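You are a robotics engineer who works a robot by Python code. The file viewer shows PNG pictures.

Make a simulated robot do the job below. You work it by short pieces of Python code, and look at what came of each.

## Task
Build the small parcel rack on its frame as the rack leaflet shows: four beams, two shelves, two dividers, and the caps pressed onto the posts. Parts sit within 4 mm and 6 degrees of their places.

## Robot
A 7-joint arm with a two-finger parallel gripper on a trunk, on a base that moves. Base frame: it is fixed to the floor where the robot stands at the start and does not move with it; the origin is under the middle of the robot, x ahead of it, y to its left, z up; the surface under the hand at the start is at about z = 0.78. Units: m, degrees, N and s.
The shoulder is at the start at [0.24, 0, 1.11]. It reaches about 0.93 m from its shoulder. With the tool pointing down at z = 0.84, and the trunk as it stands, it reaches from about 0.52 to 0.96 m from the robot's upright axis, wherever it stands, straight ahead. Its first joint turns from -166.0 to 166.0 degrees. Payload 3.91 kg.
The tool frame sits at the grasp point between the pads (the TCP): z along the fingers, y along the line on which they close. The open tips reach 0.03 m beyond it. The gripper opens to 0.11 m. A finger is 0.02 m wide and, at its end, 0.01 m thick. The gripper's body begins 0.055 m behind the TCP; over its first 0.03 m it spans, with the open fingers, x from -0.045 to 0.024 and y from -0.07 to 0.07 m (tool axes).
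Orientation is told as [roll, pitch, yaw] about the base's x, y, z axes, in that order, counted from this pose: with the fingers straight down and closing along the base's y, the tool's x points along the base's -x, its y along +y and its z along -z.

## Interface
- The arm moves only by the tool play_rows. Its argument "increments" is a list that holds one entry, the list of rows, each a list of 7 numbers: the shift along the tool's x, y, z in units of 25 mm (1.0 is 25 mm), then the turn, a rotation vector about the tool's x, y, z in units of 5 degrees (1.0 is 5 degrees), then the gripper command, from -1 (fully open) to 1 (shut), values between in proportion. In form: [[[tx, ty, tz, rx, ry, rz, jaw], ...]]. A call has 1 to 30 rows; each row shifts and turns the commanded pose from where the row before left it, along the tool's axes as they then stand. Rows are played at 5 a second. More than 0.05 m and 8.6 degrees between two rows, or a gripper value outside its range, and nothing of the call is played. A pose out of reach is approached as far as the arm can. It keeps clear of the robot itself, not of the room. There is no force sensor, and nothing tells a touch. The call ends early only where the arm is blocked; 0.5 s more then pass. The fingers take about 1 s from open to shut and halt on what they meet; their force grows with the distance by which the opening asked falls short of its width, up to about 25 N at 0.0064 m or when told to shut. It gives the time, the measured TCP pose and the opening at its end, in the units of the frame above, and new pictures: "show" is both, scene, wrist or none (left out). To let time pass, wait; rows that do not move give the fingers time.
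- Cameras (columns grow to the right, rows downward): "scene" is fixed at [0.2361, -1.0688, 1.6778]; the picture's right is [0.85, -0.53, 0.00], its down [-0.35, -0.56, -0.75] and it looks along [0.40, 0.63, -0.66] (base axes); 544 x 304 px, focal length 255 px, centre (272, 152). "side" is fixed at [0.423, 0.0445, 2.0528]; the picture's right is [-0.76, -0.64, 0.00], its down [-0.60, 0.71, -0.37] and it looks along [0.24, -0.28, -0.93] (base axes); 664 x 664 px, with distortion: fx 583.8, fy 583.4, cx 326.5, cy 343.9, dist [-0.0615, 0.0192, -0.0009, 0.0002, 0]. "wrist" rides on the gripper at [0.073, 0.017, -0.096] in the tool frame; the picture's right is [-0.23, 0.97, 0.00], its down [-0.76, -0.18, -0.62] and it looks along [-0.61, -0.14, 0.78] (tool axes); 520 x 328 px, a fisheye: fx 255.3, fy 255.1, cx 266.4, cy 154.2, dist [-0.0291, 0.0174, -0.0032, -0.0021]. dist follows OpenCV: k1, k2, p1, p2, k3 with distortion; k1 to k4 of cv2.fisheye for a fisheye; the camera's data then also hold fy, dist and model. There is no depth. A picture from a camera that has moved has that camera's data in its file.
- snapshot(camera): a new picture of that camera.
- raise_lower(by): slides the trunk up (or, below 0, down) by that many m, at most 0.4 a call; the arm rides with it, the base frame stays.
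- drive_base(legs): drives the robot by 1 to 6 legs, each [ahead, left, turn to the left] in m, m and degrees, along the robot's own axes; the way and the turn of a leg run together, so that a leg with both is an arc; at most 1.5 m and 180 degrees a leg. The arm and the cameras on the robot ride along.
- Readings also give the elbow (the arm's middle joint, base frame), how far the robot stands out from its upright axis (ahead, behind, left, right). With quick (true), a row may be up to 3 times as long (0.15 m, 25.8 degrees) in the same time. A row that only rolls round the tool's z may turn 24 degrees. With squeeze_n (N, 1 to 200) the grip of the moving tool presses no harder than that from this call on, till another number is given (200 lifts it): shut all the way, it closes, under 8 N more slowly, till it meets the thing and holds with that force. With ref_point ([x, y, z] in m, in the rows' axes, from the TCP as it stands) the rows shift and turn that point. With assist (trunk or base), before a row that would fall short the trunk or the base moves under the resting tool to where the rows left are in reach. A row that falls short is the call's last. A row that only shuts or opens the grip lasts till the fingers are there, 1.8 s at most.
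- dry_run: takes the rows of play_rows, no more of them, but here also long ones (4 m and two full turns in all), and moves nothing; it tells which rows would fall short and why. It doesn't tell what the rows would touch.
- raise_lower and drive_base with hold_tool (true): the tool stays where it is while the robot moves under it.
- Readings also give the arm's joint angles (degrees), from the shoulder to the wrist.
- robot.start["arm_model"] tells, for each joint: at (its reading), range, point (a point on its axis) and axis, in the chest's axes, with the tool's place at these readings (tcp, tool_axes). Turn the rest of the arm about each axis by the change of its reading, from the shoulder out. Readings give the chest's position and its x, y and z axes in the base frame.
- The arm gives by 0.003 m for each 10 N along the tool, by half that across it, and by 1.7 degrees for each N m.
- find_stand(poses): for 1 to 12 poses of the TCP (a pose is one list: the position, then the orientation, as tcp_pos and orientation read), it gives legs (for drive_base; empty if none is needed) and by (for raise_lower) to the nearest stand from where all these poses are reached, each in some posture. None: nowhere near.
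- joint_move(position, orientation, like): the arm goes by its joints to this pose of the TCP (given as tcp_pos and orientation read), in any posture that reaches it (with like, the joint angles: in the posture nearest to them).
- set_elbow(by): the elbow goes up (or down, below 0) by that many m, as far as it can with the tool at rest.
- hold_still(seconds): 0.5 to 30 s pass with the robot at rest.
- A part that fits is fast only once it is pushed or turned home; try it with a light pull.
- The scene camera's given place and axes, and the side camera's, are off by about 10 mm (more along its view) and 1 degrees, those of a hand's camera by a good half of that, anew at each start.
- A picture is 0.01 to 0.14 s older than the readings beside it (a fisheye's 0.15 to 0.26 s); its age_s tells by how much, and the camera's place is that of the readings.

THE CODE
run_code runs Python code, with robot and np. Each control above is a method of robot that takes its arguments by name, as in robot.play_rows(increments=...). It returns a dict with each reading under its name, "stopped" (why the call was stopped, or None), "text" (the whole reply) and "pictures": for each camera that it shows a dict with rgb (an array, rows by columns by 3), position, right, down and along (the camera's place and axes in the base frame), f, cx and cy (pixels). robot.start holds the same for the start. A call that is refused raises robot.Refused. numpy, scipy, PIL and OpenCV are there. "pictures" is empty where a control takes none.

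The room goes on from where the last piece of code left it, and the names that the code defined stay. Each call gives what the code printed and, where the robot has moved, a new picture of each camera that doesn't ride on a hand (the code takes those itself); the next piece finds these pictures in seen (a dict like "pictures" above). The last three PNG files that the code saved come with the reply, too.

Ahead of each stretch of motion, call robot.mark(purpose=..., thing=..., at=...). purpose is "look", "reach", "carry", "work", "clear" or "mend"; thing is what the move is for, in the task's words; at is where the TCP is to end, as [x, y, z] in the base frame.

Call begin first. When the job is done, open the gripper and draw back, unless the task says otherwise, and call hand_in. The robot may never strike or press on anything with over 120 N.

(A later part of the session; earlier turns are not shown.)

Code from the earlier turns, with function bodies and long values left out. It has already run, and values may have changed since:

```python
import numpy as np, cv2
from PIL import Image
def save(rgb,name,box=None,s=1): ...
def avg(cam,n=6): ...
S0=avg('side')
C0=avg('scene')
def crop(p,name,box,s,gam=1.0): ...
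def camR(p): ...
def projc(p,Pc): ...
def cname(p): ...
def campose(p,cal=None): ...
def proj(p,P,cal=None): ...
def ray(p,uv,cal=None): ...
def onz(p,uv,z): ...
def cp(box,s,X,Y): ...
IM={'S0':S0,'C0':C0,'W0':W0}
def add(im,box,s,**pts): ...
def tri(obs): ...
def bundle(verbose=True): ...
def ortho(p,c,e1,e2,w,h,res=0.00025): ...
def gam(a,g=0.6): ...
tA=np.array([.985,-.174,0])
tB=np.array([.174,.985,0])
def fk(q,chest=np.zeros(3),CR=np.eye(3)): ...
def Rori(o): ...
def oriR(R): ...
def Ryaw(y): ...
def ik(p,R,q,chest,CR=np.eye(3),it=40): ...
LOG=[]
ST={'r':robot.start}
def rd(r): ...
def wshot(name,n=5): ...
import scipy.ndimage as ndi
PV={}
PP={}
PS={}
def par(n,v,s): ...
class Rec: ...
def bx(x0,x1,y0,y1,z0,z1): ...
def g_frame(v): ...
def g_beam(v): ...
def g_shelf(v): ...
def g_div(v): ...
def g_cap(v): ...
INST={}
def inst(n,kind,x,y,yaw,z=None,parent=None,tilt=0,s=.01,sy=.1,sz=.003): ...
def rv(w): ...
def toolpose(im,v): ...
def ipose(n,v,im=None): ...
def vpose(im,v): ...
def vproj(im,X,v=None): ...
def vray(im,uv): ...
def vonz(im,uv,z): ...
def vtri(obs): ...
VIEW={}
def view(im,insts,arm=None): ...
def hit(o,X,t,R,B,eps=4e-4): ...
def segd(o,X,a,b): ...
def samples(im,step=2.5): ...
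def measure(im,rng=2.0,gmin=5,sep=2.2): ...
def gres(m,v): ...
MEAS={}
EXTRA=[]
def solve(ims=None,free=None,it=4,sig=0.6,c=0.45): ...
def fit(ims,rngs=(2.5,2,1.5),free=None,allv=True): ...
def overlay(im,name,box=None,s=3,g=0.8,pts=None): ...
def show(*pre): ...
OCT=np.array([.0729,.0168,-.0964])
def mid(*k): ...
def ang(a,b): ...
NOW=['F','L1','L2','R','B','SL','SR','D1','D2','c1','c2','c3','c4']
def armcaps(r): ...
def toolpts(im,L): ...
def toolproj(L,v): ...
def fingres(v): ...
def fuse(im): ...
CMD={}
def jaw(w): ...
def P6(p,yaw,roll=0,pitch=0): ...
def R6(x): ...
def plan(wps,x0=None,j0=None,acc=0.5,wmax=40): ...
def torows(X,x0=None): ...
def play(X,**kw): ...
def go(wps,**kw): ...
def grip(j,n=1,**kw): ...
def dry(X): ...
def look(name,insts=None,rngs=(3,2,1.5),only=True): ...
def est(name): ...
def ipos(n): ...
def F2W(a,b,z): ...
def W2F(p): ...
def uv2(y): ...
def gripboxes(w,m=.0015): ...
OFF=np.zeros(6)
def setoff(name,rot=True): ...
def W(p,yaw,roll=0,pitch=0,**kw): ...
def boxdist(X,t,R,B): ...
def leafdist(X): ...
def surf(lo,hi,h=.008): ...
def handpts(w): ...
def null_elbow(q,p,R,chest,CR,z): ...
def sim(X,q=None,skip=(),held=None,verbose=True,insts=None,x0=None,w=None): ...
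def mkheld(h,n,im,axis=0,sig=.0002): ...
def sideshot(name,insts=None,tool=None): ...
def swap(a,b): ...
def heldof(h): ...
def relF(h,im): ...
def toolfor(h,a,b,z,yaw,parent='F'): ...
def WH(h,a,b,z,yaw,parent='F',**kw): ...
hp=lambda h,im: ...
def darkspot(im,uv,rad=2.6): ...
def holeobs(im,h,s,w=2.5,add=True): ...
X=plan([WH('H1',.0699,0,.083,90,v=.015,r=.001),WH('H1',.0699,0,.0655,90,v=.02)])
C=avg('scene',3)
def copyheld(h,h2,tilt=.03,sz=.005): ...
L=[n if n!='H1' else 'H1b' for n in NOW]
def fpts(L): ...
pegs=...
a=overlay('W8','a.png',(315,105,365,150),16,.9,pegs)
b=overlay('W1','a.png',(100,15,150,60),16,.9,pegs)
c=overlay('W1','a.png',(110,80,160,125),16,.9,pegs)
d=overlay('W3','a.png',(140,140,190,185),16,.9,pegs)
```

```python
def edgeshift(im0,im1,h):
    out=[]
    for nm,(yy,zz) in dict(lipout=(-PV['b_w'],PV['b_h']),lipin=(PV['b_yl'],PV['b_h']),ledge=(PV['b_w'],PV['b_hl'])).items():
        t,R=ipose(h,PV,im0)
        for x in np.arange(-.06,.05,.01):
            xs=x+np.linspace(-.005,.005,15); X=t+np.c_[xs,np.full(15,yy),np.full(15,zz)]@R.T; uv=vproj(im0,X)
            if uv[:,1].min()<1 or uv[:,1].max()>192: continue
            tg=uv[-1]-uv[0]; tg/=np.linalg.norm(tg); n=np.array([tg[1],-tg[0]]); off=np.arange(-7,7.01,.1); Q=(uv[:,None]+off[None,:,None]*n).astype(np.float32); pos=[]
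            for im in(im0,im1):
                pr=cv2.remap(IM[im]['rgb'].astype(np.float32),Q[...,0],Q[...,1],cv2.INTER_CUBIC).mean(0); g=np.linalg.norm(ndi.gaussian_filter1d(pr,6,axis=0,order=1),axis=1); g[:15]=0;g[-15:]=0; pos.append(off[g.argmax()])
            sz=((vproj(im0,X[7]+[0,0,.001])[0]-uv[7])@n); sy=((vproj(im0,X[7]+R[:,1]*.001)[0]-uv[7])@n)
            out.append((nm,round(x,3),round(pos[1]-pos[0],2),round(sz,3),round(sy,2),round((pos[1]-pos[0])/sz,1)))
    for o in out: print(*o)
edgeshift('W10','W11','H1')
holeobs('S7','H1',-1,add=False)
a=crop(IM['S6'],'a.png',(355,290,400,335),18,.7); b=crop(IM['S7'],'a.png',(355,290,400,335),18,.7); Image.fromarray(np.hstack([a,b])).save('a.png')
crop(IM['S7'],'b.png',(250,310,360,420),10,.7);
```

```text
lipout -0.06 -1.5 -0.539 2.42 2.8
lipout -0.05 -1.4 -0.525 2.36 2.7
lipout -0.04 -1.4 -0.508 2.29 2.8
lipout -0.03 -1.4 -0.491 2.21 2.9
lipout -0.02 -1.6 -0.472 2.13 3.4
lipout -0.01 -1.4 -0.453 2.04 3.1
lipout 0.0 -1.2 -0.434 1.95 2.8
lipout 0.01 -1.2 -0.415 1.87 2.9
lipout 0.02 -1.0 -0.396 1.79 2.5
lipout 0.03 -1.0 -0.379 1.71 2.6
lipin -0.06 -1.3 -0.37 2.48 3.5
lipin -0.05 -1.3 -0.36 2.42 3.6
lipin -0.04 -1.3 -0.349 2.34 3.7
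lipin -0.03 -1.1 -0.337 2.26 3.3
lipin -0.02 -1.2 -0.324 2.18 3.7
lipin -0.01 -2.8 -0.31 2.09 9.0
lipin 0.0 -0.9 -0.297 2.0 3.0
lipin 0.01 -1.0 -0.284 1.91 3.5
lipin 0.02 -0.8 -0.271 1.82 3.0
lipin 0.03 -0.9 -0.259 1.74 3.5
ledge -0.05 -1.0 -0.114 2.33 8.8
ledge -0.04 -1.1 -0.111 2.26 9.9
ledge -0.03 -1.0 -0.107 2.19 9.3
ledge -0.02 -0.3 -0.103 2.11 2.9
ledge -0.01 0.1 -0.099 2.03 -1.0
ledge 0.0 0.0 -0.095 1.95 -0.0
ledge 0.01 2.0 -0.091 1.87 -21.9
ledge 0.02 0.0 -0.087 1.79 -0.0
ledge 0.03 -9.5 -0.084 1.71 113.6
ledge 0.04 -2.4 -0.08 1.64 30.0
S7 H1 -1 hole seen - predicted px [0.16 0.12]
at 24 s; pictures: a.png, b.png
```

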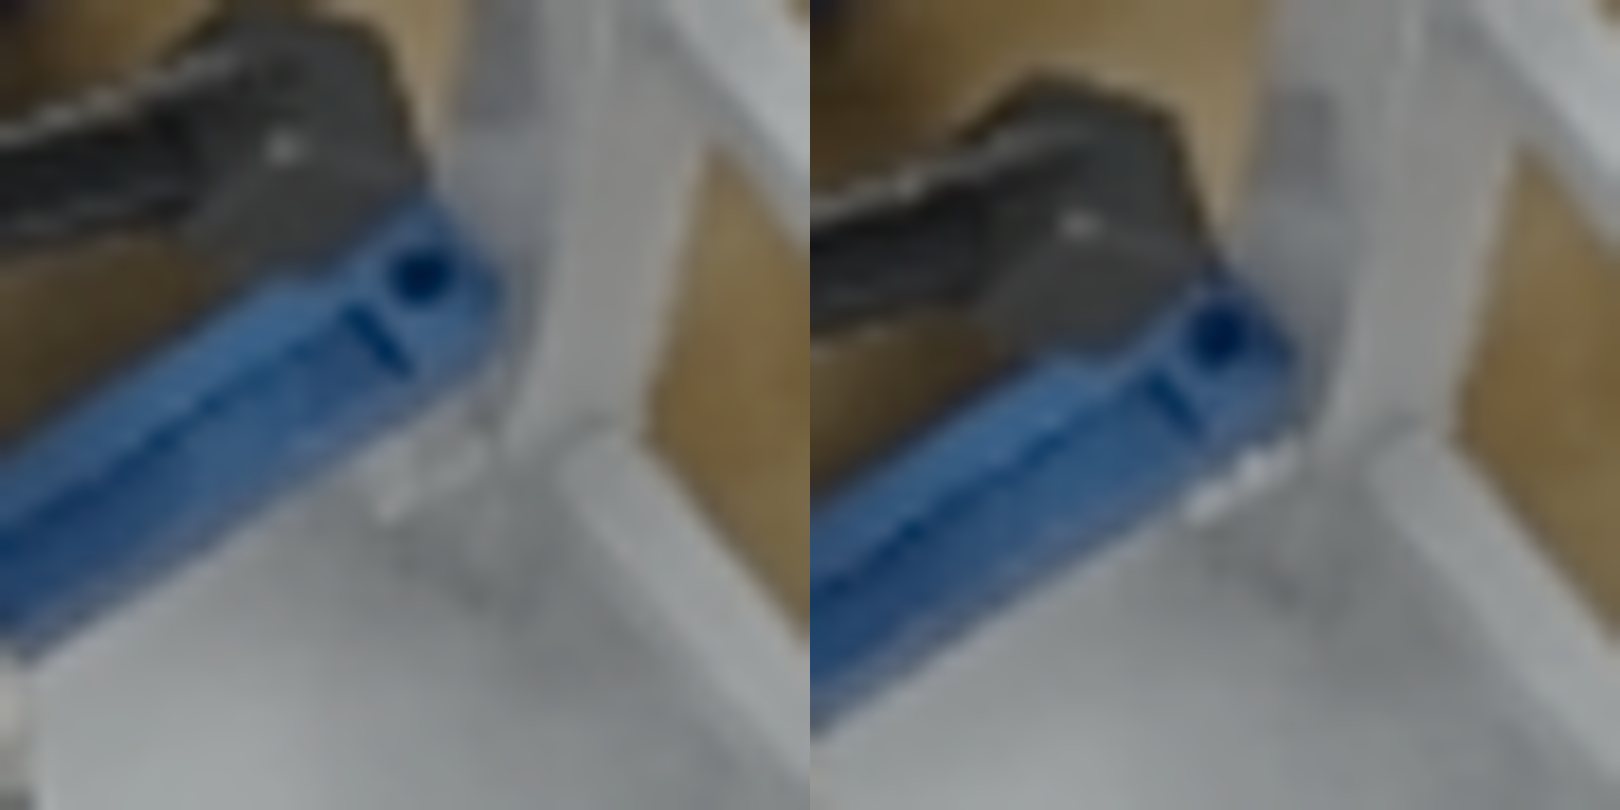

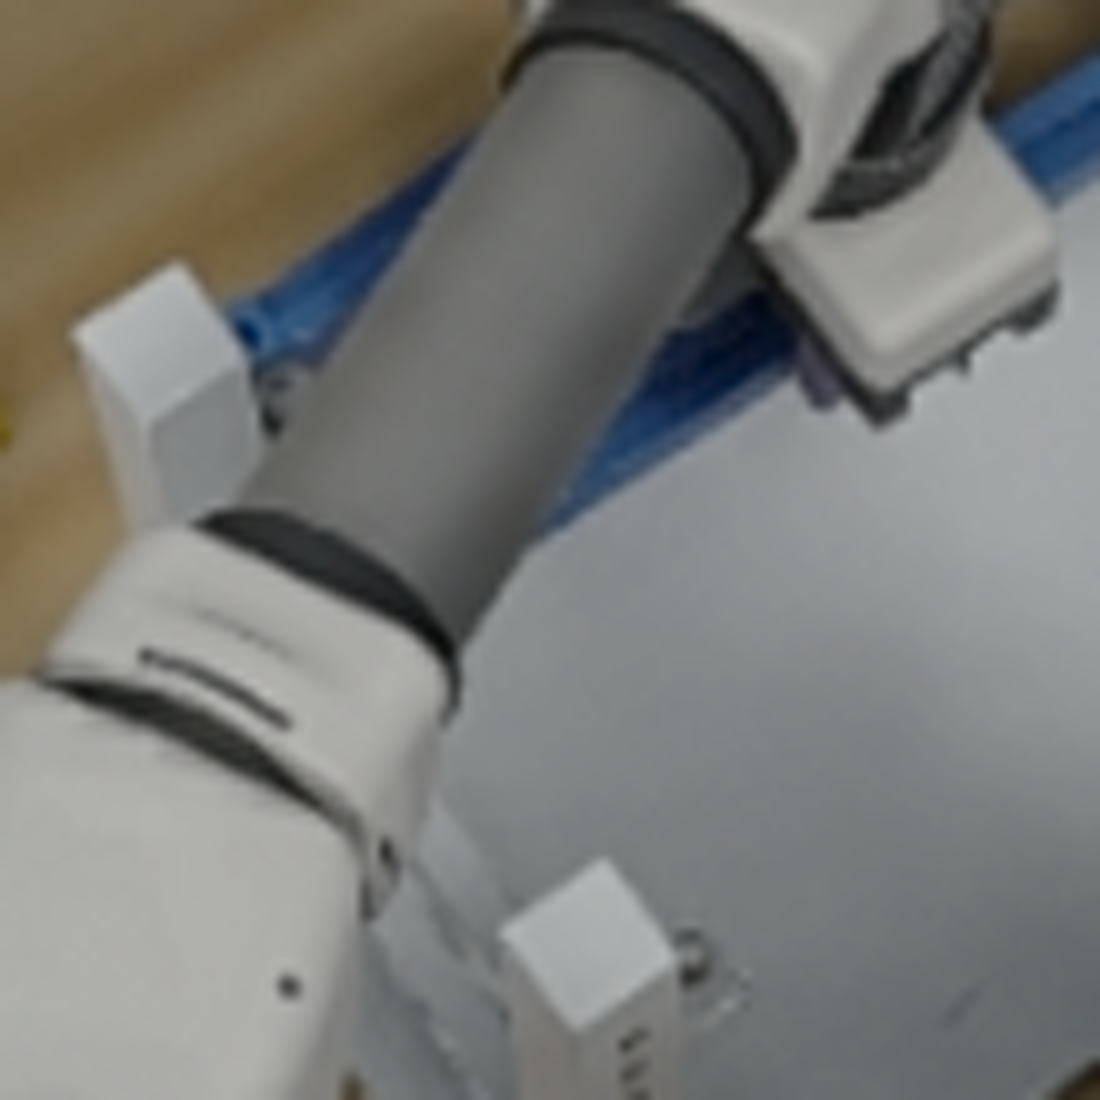

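```python
robot.mark(purpose='work',thing='lower back beam',at=[float(u) for u in F2W(.07,0,PV['f_zl']+.030)])
x=CMD['x'].copy(); x[2]-=.004
r=go([dict(x=x,v=.012)]); look('W12',L); sideshot('S8',L,tool='W12'); est('W12'); relF('H1','W12')
edgeshift('W10','W12','H1'); holeobs('S8','H1',-1,add=False)
overlay('W12','a.png')
a=crop(IM['S7'],'b.png',(355,290,400,335),18,.7); b=crop(IM['S8'],'b.png',(355,290,400,335),18,.7); Image.fromarray(np.hstack([a,b])).save('b.png')
```

```text
t 24.3 tcp [0.7248, -0.3369, 0.8758] ori [-0.1, -0.1, 75.0] w 0.0176 | q [-40.3, 94.4, 105.4, 116.8, 93.0, 74.4, 28.2] elbow [0.6112, -0.0084, 1.1801] chest [0.2141, -0.2125, 1.1614] stopped: None
  rows 2 read-cmd mm [0.  1.1 4.1] deg [-0.15 -0.08  0.06]
fit (216, np.float64(0.1262492105545588))
W12 tool [ 0.7241 -0.338   0.8751] [-0.09 -0.05 75.06]  minus cmd [-0.7  0.   3.4] [-0.19 -0.05  0.13]
H1 in frame: centre [70.39 -0.18 64.8 ] yaw,pitch,roll [90.08  0.07 -0.1 ]
lipout -0.06 -1.3 -0.539 2.42 2.4
lipout -0.05 -1.3 -0.525 2.36 2.5
lipout -0.04 -1.2 -0.508 2.29 2.4
lipout -0.03 -1.4 -0.491 2.21 2.9
lipout -0.02 -1.4 -0.472 2.13 3.0
lipout -0.01 -1.2 -0.453 2.04 2.7
lipout 0.0 -1.1 -0.434 1.95 2.5
lipout 0.01 -1.1 -0.415 1.87 2.7
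lipout 0.02 -1.0 -0.396 1.79 2.5
lipout 0.03 -0.9 -0.379 1.71 2.4
lipin -0.06 -1.1 -0.37 2.48 3.0
lipin -0.05 -1.0 -0.36 2.42 2.8
lipin -0.04 -1.1 -0.349 2.34 3.2
lipin -0.03 -0.9 -0.337 2.26 2.7
lipin -0.02 -1.1 -0.324 2.18 3.4
lipin -0.01 -0.6 -0.31 2.09 1.9
lipin 0.0 -0.9 -0.297 2.0 3.0
lipin 0.01 -0.7 -0.284 1.91 2.5
lipin 0.02 -0.7 -0.271 1.82 2.6
lipin 0.03 -0.6 -0.259 1.74 2.3
ledge -0.05 -0.6 -0.114 2.33 5.3
ledge -0.04 -0.7 -0.111 2.26 6.3
ledge -0.03 -0.6 -0.107 2.19 5.6
ledge -0.02 -0.5 -0.103 2.11 4.8
ledge -0.01 0.3 -0.099 2.03 -3.0
ledge 0.0 0.1 -0.095 1.95 -1.1
ledge 0.01 2.2 -0.091 1.87 -24.1
ledge 0.02 0.0 -0.087 1.79 -0.0
ledge 0.03 -9.5 -0.084 1.71 113.6
ledge 0.04 -2.3 -0.08 1.64 28.7
S8 H1 -1 hole seen - predicted px [ 0.22 -0.49]
at 24 s; pictures: scene, side, a.png, b.png
```

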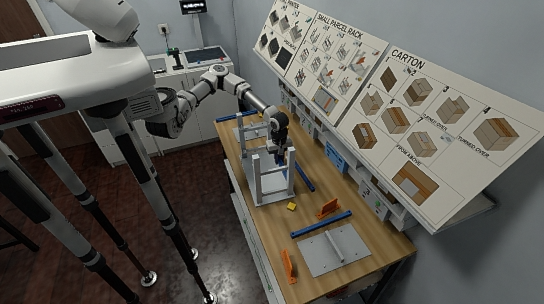

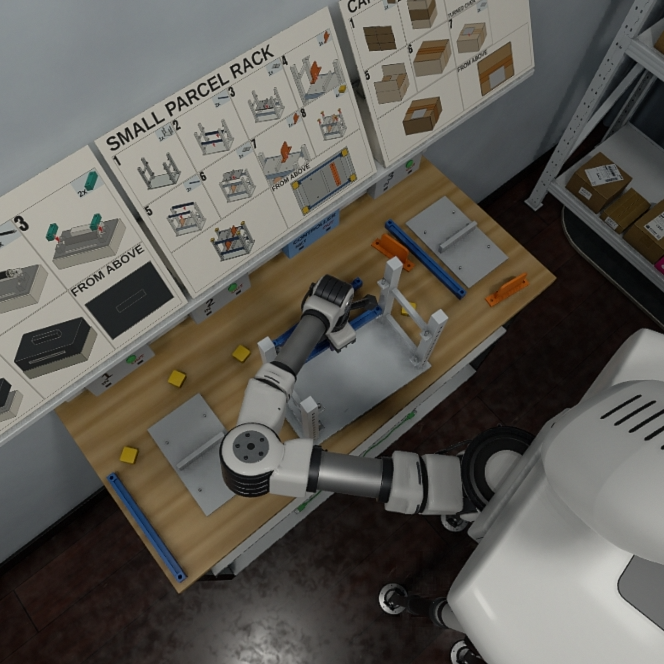

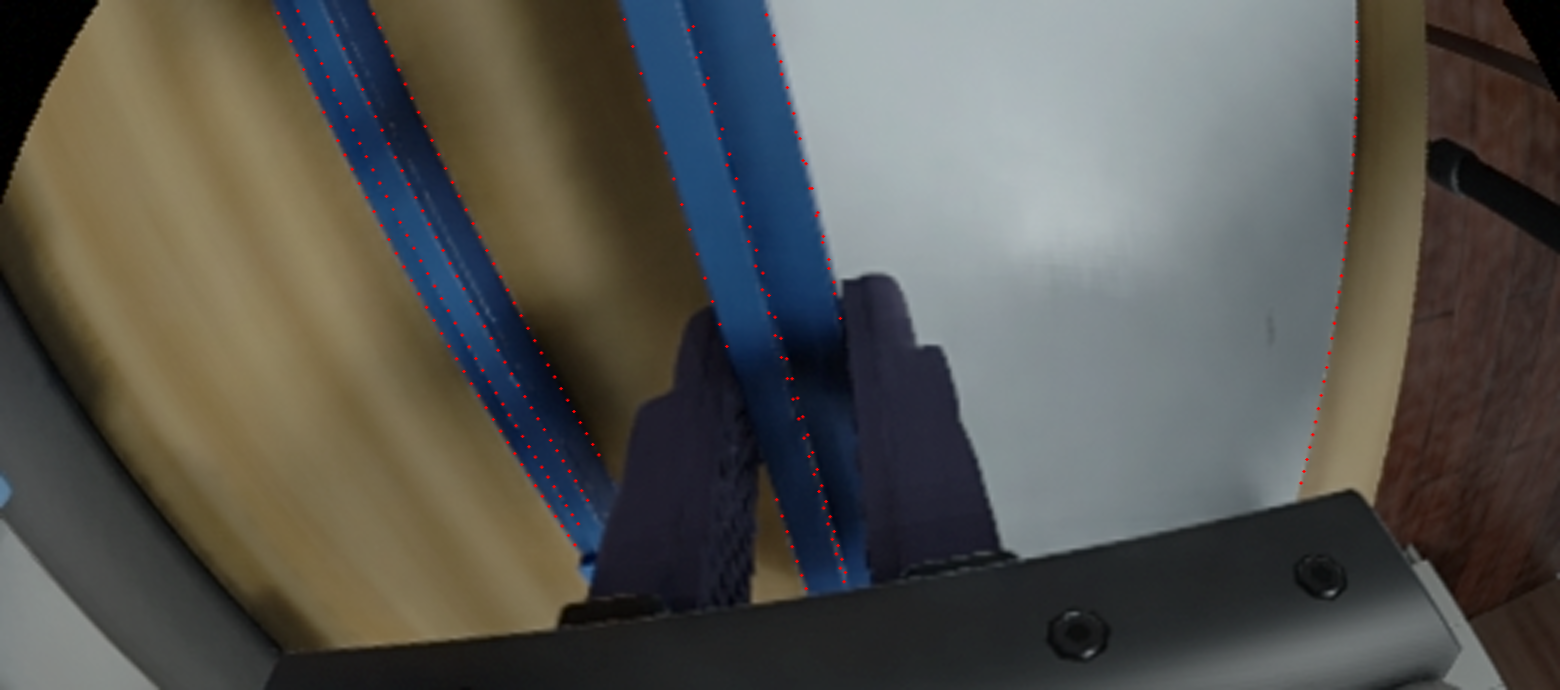

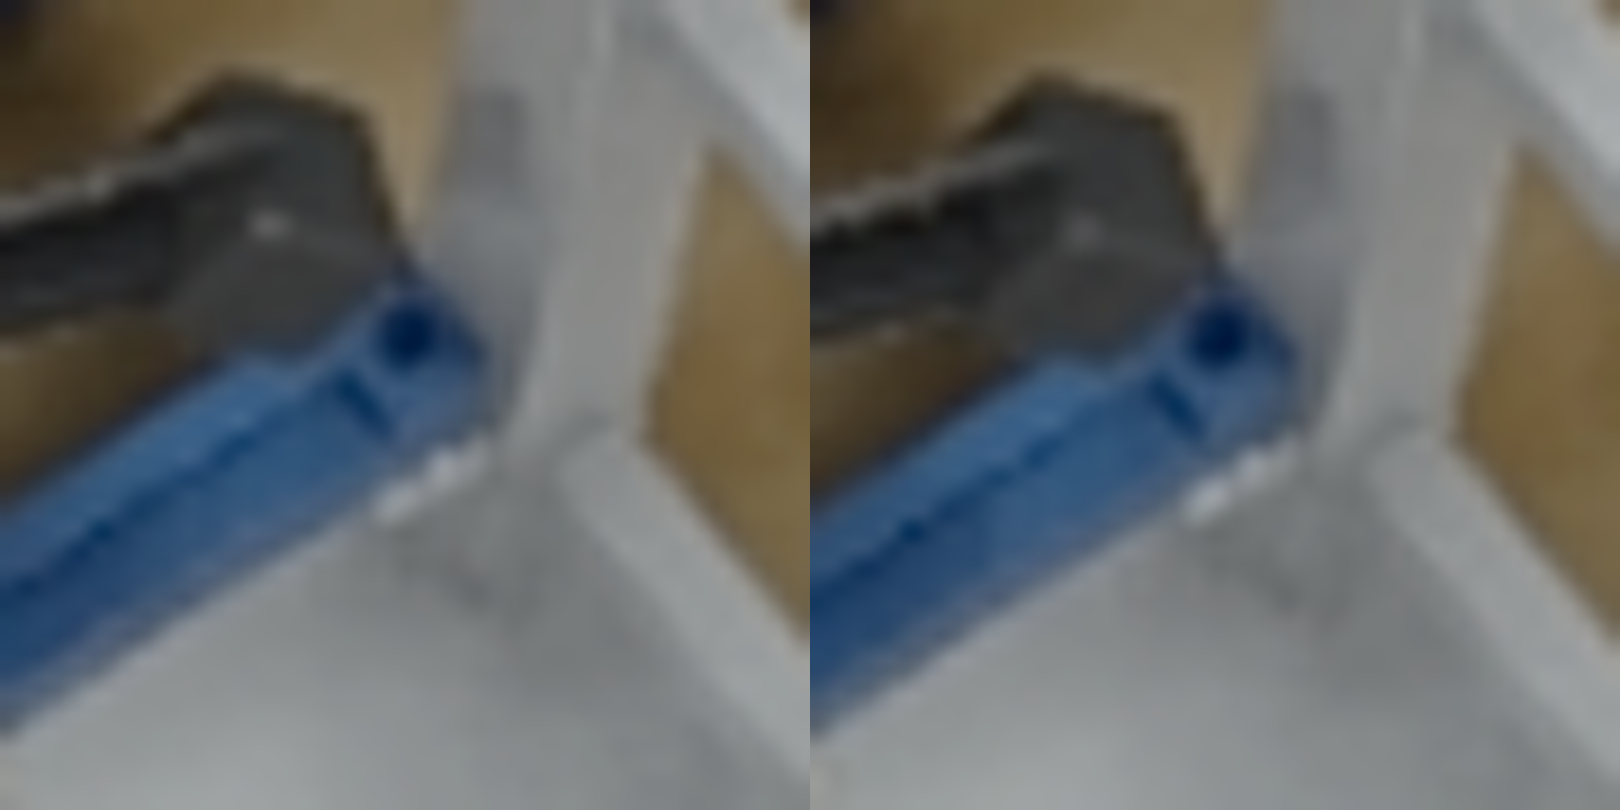

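```python
for im in ('W3','W8','W9','W10','W11'):
    for i in range(3): PS[im+'.t%d'%i]=.002
for im in ('S7','S8','W11'): VIEW.pop(im,None); MEAS.pop(im,None)
EXTRA[:]=[e for e in EXTRA if e.get('tag') not in('S4','S5','S6')]
def still(X,n=2): return np.vstack([X]+[X[-1:]]*n)
inst('LB','beam',.0699,0,90,z=.066,parent='F',tilt=.003,s=.001,sy=.004,sz=.001); swap('H1','LB')
OFF[:]=[-.0007,.0002,0,0,0.0,0.05]
c,y=ipos('B'); y+=180; FY=ipos('F')[1]; cf=W2F(c); print(cf,y)
x=CMD['x'].copy(); x[2]+=.003
XA=np.array([np.r_[x,jaw(.045)]]*2)
wp=[W(F2W(.07,0,.15),FY+90,v=.12,r=.025),W(F2W(.13,0,.155),FY+91,v=.15,r=.02),W(c+[0,0,.125],y,v=.1)]
XB=plan(wp,x0=x,j0=jaw(.045)); XC=plan([W(c+[0,0,.033],y,v=.1)],x0=XB[-1][:6],j0=jaw(.045))
r=ST['r'];chest=np.array(r['chest position']); CR=np.array(r['chest axes']).T; q0=np.array(r['joint angles'])
for z in(None,1.25,1.3,1.35):
    q=q0 if z is None else null_elbow(q0,x[:3],R6(x),chest,CR,z)
    print(z,q.round(0),fk(q,chest,CR)[2][3]); sim(np.vstack([XA,XB,XC]),q)
```

```text
[ 0.1676 -0.0299  0.    ] 79.70900730794273
None [-40.  94. 105. 117.  93.  74.  28.] [ 0.6119 -0.0086  1.1799]
sim rows 16 ik err 0.0000 q end [-26.17  87.26 108.56  93.08  93.89  71.67  31.91   1.13] min [-41.1  87.3  99.1  93.1  85.5  71.7  27.9   1.1] max [-26.2  98.1 108.6 118.   93.9  79.   33.8   1.2]
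  near: wrist-leaf -33@8, fore-leaf -27@8, fore-F 3@15, fing-LB 13@0, fing-B 14@14, cam-F 20@0, body-LB 27@15, upper-F 34@15
1.25 [-36. 106. 114. 117.  85.  62.  28.] [ 0.6179 -0.0374  1.249 ]
sim rows 16 ik err 0.0000 q end [-22.2   96.45 118.21  93.08  84.3   61.66  32.08   1.19] min [-37.5  96.4 108.   93.1  76.4  61.7  28.1   1.2] max [-22.2 110.3 118.2 118.   85.3  68.   35.6   1.3]
  near: wrist-leaf -33@8, fore-leaf -27@8, fing-LB 13@0, fing-B 14@14, cam-F 20@0, body-LB 27@15, fore-F 29@15
1.3 [-31. 115. 122. 117.  78.  52.  30.] [ 0.6174 -0.071   1.2981]
sim rows 16 ik err 0.0000 q end [-17.99 103.03 126.31  93.08  76.07  54.    33.65   1.22] min [-33.4 103.  115.9  93.1  68.5  51.7  29.8   1.2] max [-18.  119.4 126.3 118.   78.2  60.2  38.5   1.3]
  near: wrist-leaf -33@8, fore-leaf -27@8, fing-LB 13@0, fing-B 14@14, cam-F 20@0, body-LB 27@15
1.35 [-24. 123. 131. 117.  70.  42.  34.] [ 0.613  -0.1115  1.3381]
sim rows 16 ik err 0.0000 q end [-15.3  106.29 130.94  93.08  71.21  50.    35.13   1.24] min [-30.5 106.3 120.6  93.1  63.8  42.3  33.5   1.2] max [-15.3 124.  131.4 118.   71.2  56.3  40.7   1.3]
  near: wrist-leaf -33@8, fore-leaf -27@8, fing-LB 13@0, fing-B 14@14, cam-F 20@0, body-LB 27@15
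at 24 s; pictures: none, as the robot has not moved
```

```python
IM['C0']=C0
X=np.array([vtri([('S0',(193,298)),('C0',cp((220,0),4,258,303))]),vtri([('S0',(376,173)),('C0',cp((220,0),4,457,503))])]); print(X,X@tA,X@tB)
d=(X[0]-X[1]); print(np.degrees(np.arctan2(d[1],d[0])))
t1,t2=vonz('S0',(556,278),.78),vonz('S0',(179,592),.78); d=t2-t1; print('table',np.degrees(np.arctan2(d[1],d[0])))
crop(C0,'a.png',(400,170,510,250),12,.8)
crop(S0,'b.png',(140,230,260,340),10,.8)
crop(C0,'c.png',(245,35,305,95),16,.8);
```

```text
[[ 0.8764 -0.1493  1.1653]
 [ 0.8044 -0.5605  1.1558]] [0.8892 0.8898] [ 0.0055 -0.4122]
80.06732384599607
table 79.57632510011766
at 24 s; pictures: a.png, b.png, c.png
```

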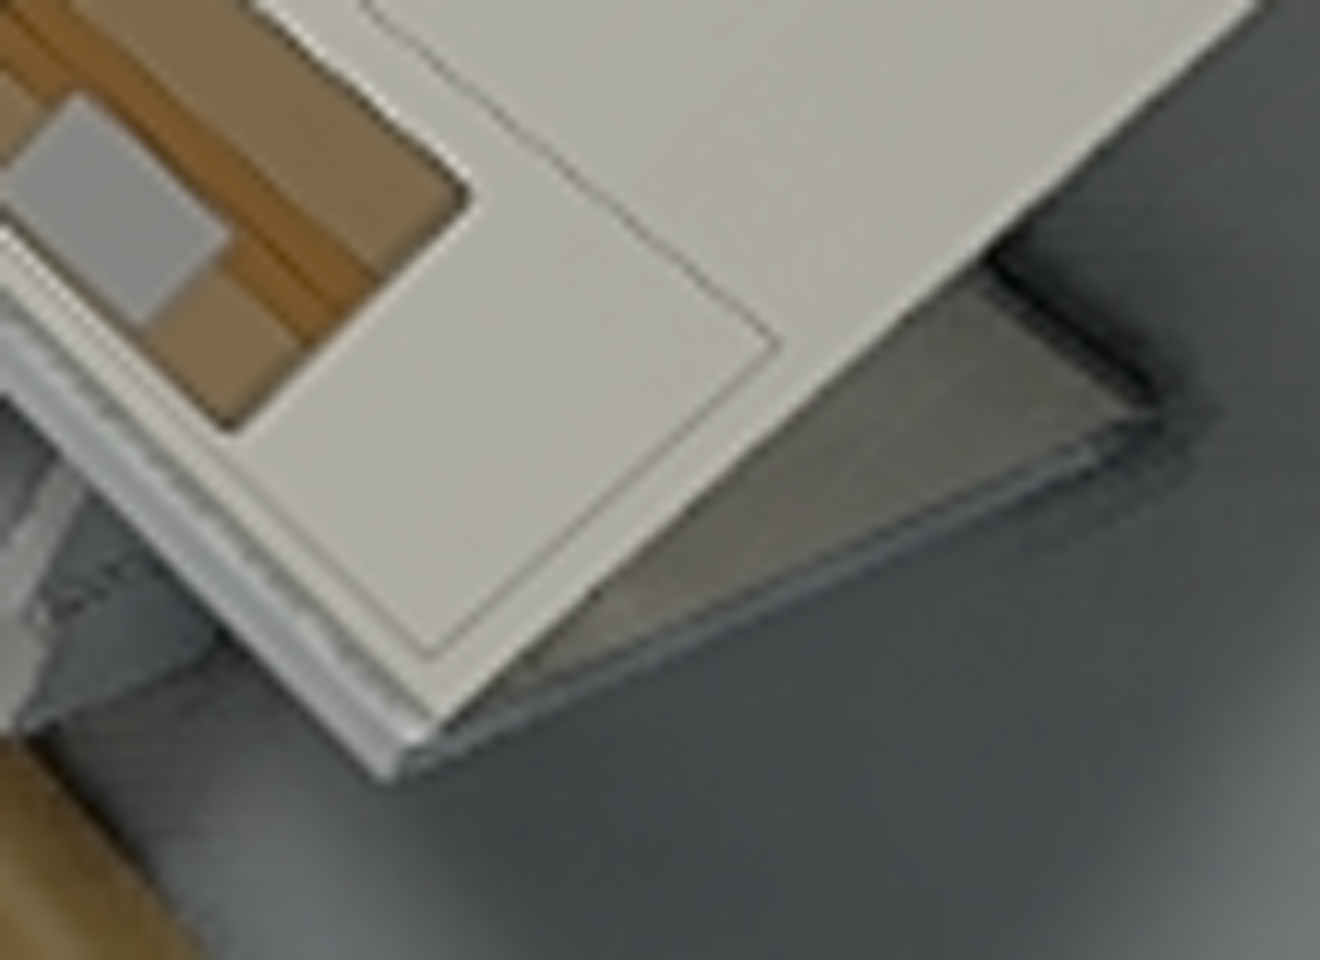

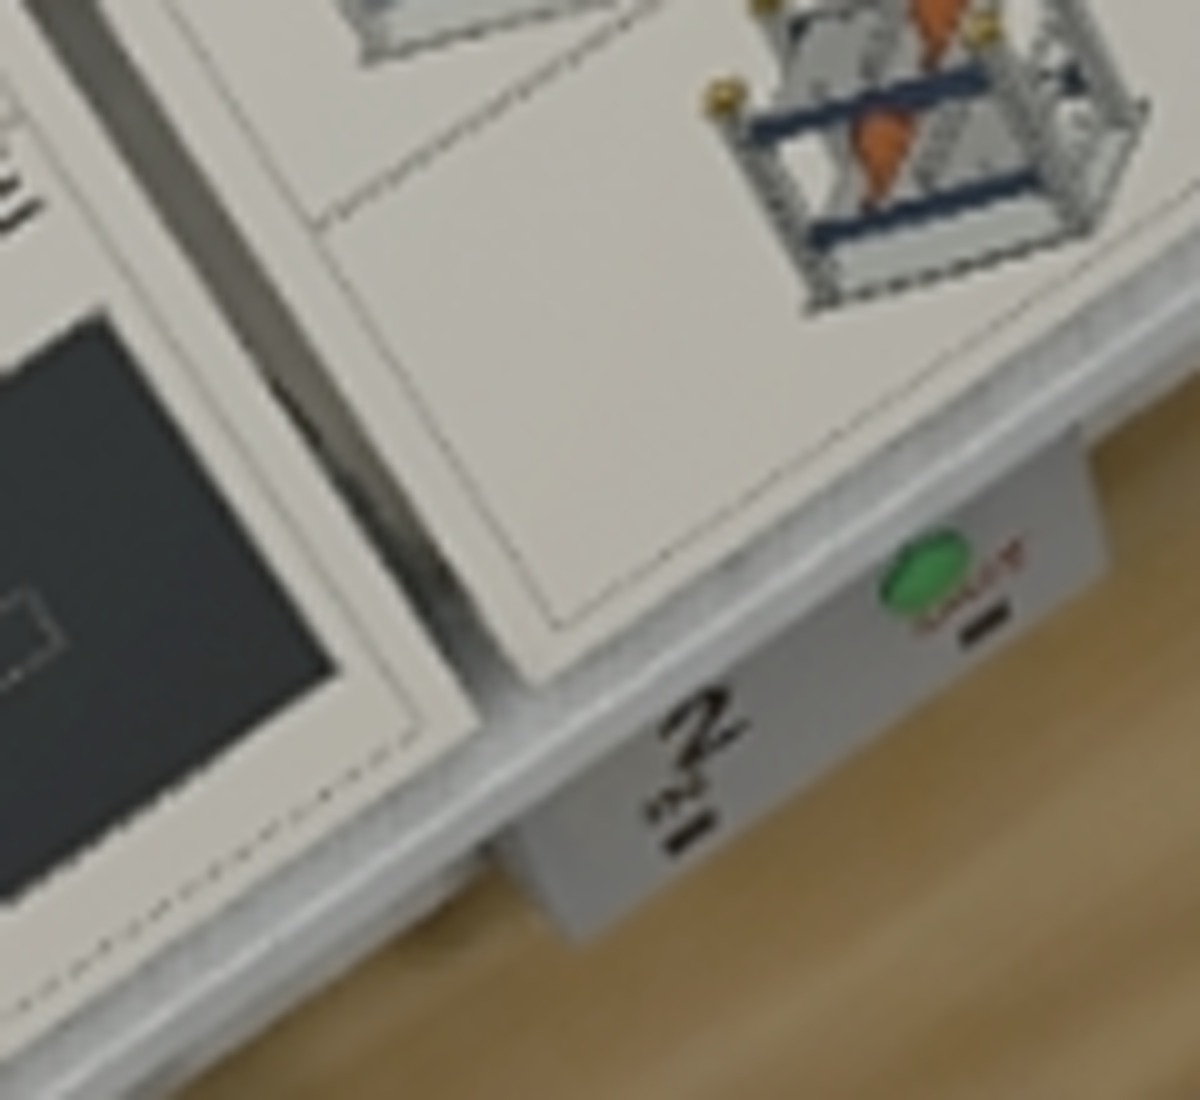

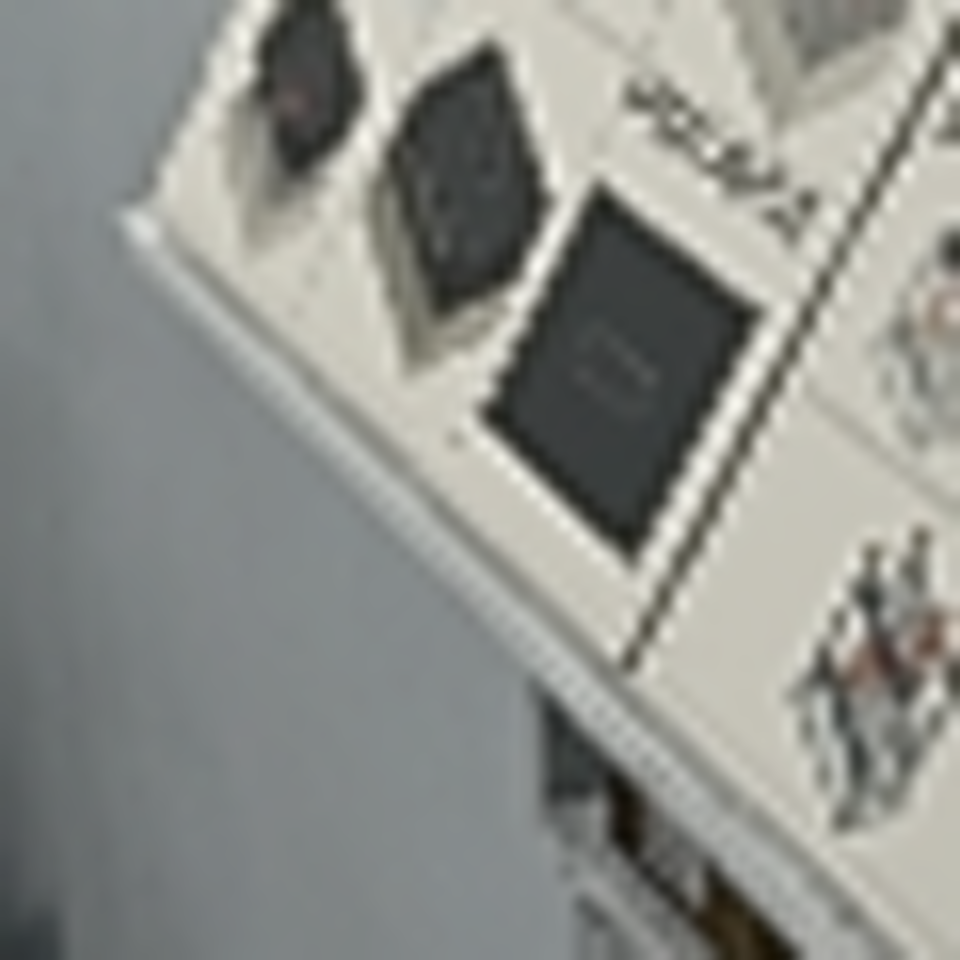

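```python
o1,d1=vray('S0',[cp((140,230),10,190,1090),cp((140,230),10,1200,365)]); o2,d2=vray('C0',[cp((400,170),12,385,785),cp((245,35),16,130,245)]); n1=np.cross(*d1)
for d in d2:
    X=o2+d*((o1-o2)@n1)/(d@n1); print(X,X@tA,X@tB)
def leafdist(X):
    A=X@tA; z=X[:,2]; poly=np.array([[.873,1.138],[.873,1.165],[1.03,1.43],[1.1,1.43],[1.1,.78],[1.02,.78],[1.02,1.138]],np.float32)*1000
    return np.array([-cv2.pointPolygonTest(poly,(float(a*1000),float(b*1000)),True)/1000 for a,b in zip(A,z)])
wp=[W(F2W(.07,0,.135),FY+90,roll=-3,v=.12,r=.015),W(F2W(.125,-.005,.135),FY+91,roll=-12,v=.12,r=.025),W(c+[0,0,.075],y,roll=-3,v=.12,r=.015),W(c+[0,0,.033],y,v=.07)]
XB=plan(wp,x0=x,j0=jaw(.045))
for z in(None,1.25,1.28):
    q=q0 if z is None else null_elbow(q0,x[:3],R6(x),chest,CR,z)
    print(z,q.round(0),fk(q,chest,CR)[2][3]); q1=sim(np.vstack([XA,XB]),q)
    wp=[W(c+[0,0,.06],y+1,v=.1,r=.015),W(F2W(.15,-.01,.135),FY+108,roll=-16,v=.12,r=.02),W(F2W(.11,0,.14),FY+114,roll=-14,v=.12,r=.02),W(F2W(.0,0,.14),FY+112,roll=0,v=.12,r=.02),W(F2W(-.02,0,.135),FY+90,v=.1,r=.01),W(F2W(-.042,0,.122),FY+90,v=.05)]
    XD=plan(wp,x0=XB[-1][:6],j0=1); sim(XD,q1,skip=['B'],held=('beam',np.array([0,0,-.033]),rv([0,0,np.pi])),x0=XB[-1][:6])
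```

```text
[ 0.7216 -0.9905  1.1318] 0.8831389444576832 -0.8501319165720838
[0.9087 0.2045 1.172 ] 0.8595289503567096 0.35953618519273356
None [-40.  94. 105. 117.  93.  74.  28.] [ 0.6119 -0.0086  1.1799]
sim rows 13 ik err 0.0000 q end [-26.35  86.71 108.02  93.08  94.42  72.24  31.96   1.13] min [-41.8  86.7 101.3  93.1  92.2  71.6  25.6   1.1] max [-26.3  97.4 108.  119.6  98.6  75.   32.    1.2]
  near: fore-F 2@12, cam-F 9@6, fing-LB 13@3, fing-B 13@11, wrist-leaf 25@8, body-LB 27@12, fore-leaf 31@8, upper-F 31@12
sim rows 17 ik err 0.0000 q end [-50.3   97.43 103.54 138.53  95.19  75.5   16.64   1.2 ] min [-50.3  87.5 100.3  93.7  91.   72.2  -1.8   1.1] max [-26.6  98.7 107.3 138.5 103.2  77.   31.5   1.2]
  near: fore-F 5@0, held-F 8@6, cam-F 9@7, held-LB 17@5, fing-LB 20@7, wrist-leaf 24@3, body-LB 27@0, fore-leaf 30@3
1.25 [-36. 106. 114. 117.  85.  62.  28.] [ 0.6179 -0.0374  1.249 ]
sim rows 13 ik err 0.0000 q end [-22.48  95.91 117.6   93.08  84.9   62.27  32.02   1.18] min [-38.   95.9 110.1  93.1  84.3  58.9  24.6   1.2] max [-22.5 110.2 117.6 119.6  90.5  62.4  32.    1.3]
  near: cam-F 9@6, fing-LB 13@3, fing-B 13@11, wrist-leaf 25@8, body-LB 27@12, fore-F 27@12, fore-leaf 30@8
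sim rows 17 ik err 0.0000 q end [-45.41 112.71 110.91 138.53  89.37  59.52  15.95   1.29] min [-45.4  96.8 108.7  93.7  83.5  59.2  -3.7   1.2] max [-22.8 113.8 116.9 138.5  95.1  63.3  31.7   1.3]
  near: held-F 8@6, cam-F 9@7, held-LB 17@5, fing-LB 20@7, wrist-leaf 24@3, body-LB 27@0, fore-F 30@0, fore-leaf 30@3
1.28 [-33. 112. 119. 117.  81.  56.  29.] [ 0.6181 -0.0562  1.2789]
sim rows 13 ik err 0.0000 q end [-20.16  99.91 122.3   93.08  80.18  57.69  32.71   1.21] min [-35.4  99.9 114.9  93.1  80.2  52.6  24.9   1.2] max [-20.2 116.1 122.3 119.6  86.3  57.7  32.7   1.3]
  near: cam-F 9@6, fing-LB 13@3, fing-B 13@11, wrist-leaf 25@8, body-LB 27@12, fore-leaf 29@8, fore-F 39@12
sim rows 17 ik err 0.0000 q end [-41.99 119.9  115.4  138.54  86.2   51.72  16.31   1.33] min [-42.  100.9 113.3  93.7  79.1  51.7  -4.    1.2] max [-20.5 121.  121.6 138.5  90.9  58.5  32.5   1.3]
  near: held-F 8@6, cam-F 9@7, held-LB 17@5, fing-LB 20@7, wrist-leaf 24@3, body-LB 27@0, fore-leaf 29@3
at 24 s; pictures: none, as the robot has not moved
```

```python
wp=[W(F2W(.07,0.002,.135),FY+90,roll=-3,v=.12,r=.015),W(F2W(.135,.004,.135),FY+92,roll=-12,v=.12,r=.025),W(c+[0,0,.072],y,roll=-2,v=.12,r=.015),W(c+[0,0,.033],y,v=.07)]
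XB=plan(wp,x0=x,j0=jaw(.045)); sim(XB,null_elbow(q0,x[:3],R6(x),chest,CR,1.265),x0=x)
robot.mark(purpose='clear',thing='lower back beam',at=[float(u) for u in x[:3]])
play(XA)
robot.mark(purpose='reach',thing='second beam',at=[float(u) for u in c+[0,0,.033]])
r=rd(robot.set_elbow(by=0.085)); sim(XB); dry(XB)
look('W13'); est('W13'); overlay('W13','a.png');
```

```text
sim rows 11 ik err 0.0000 q end [-21.4   97.87 119.85  93.08  82.65  60.05  32.29   1.19] min [-37.1  97.9 112.4  93.1  82.3  56.   25.7   1.2] max [-21.4 112.9 119.8 119.6  88.1  60.5  32.3   1.3]
  near: fing-LB 13@0, fing-B 13@9, cam-F 19@4, wrist-leaf 22@5, body-LB 27@10, fore-leaf 28@5, fore-F 33@10
t 25.2 tcp [0.7266, -0.337, 0.8731] ori [-0.1, -0.1, 75.0] w 0.0445 | q [-40.3, 94.4, 105.5, 116.6, 93.1, 74.3, 28.4] elbow [0.6089, -0.0091, 1.1805] chest [0.2145, -0.2126, 1.1611] stopped: None
  rows 2 read-cmd mm [ 1.8  1.  -1.6] deg [-0.15 -0.08  0.06]
t 26.2 tcp [0.7264, -0.3373, 0.8728] ori [-0.2, -0.2, 75.0] w 0.0445 | q [-35.1, 108.3, 115.5, 116.7, 83.8, 59.7, 28.7] elbow [0.6162, -0.0429, 1.2552] chest [0.2136, -0.2131, 1.1591] stopped: None
sim rows 11 ik err 0.0000 q end [-21.86  97.53 119.    93.16  83.13  60.85  32.34   1.19] min [-37.7  97.5 111.4  93.2  82.6  57.   25.9   1.2] max [-21.9 112.3 119.  119.6  88.4  61.3  32.3   1.3]
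  near: fing-LB 13@0, fing-B 13@9, cam-F 19@4, wrist-leaf 22@5, body-LB 27@10, fore-leaf 28@5, fore-F 31@10
dry: every row is in reach
fit (216, np.float64(0.21638712953425743))
W13 tool [ 0.7248 -0.3365  0.8737] [-0.38 -0.13 75.04]  minus cmd [ 0.1  1.5 -1. ] [-0.2  -0.35  0.11]
at 26 s; pictures: scene, side, a.png
```

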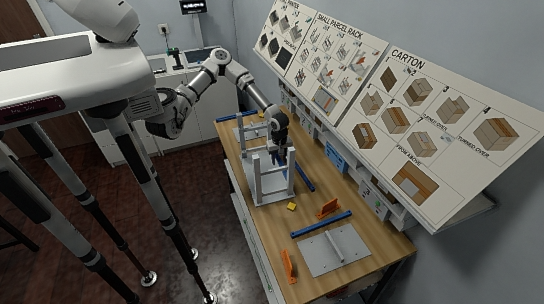

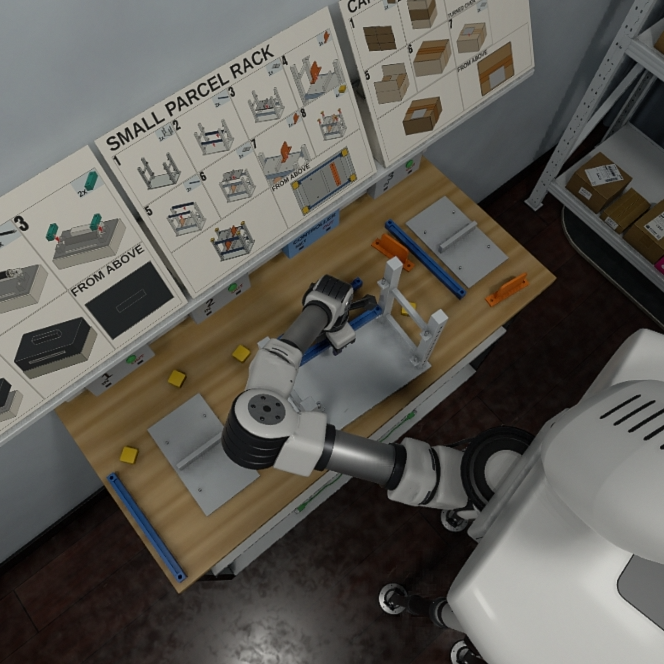

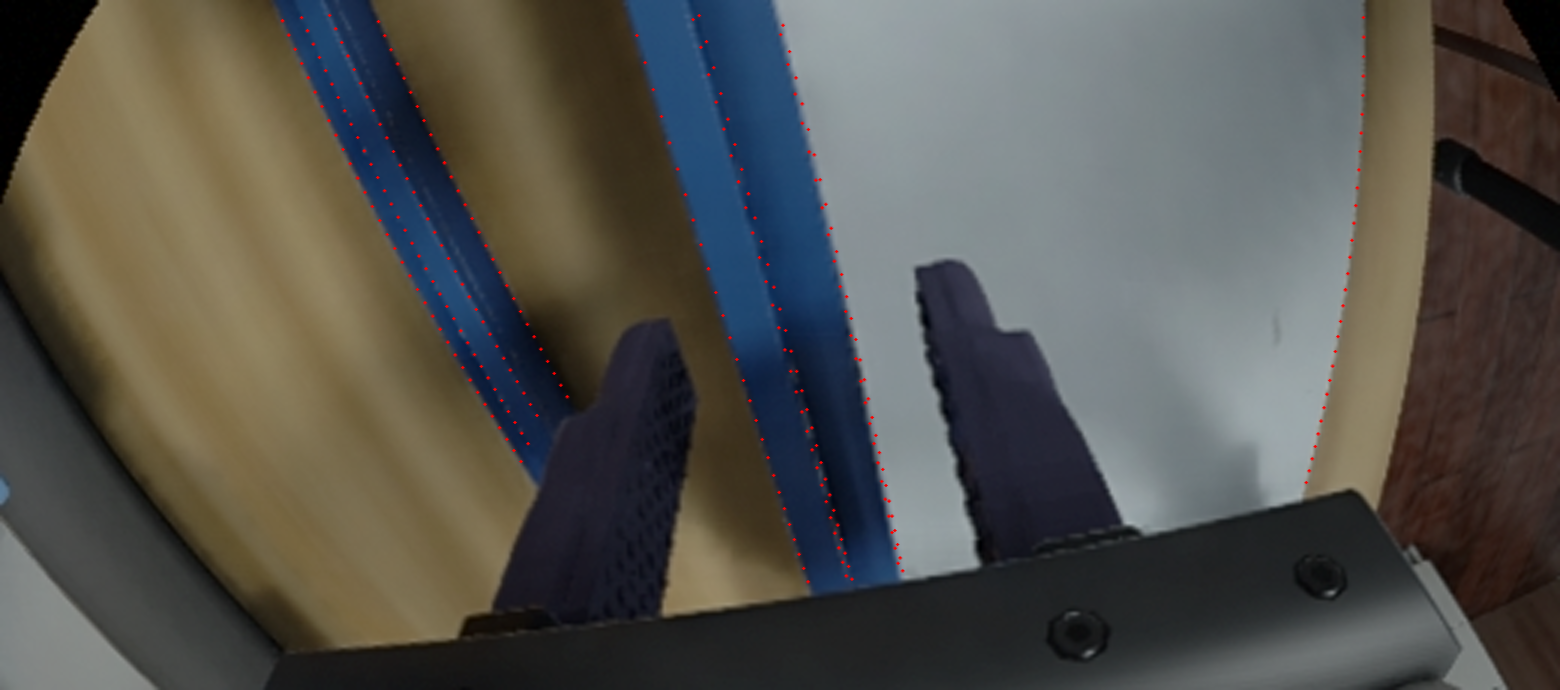

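```python
XB[-1,2]+=.0005
r=play(still(XB)); look('W14'); pt,Rt=est('W14'); t,R=ipose('B',PV); print('tool in beam',(pt-t)@R*1000); sideshot('S9')
overlay('W14','a.png'); overlay('S9','b.png',(240,230,470,460),5);
```

```text
t 28.9 tcp [0.8097, -0.3908, 0.8123] ori [0.0, -0.3, 79.5] w 0.0445 | q [-22.7, 95.4, 116.7, 93.0, 85.6, 63.3, 32.2] elbow [0.6584, -0.1052, 1.1799] chest [0.2137, -0.2129, 1.1588] stopped: None
  rows 13 read-cmd mm [-1.3  0.8 -0.9] deg [ 0.3  -0.05 -0.16]
fit (137, np.float64(0.43041211000350926))
W14 tool [ 0.8104 -0.3914  0.8113] [-0.03 -0.21 79.52]  minus cmd [-0.6  0.1 -1.9] [ 0.2  -0.07 -0.14]
tool in beam [ 0.0409  0.0937 31.6474]
at 29 s; pictures: scene, side, a.png, b.png
```

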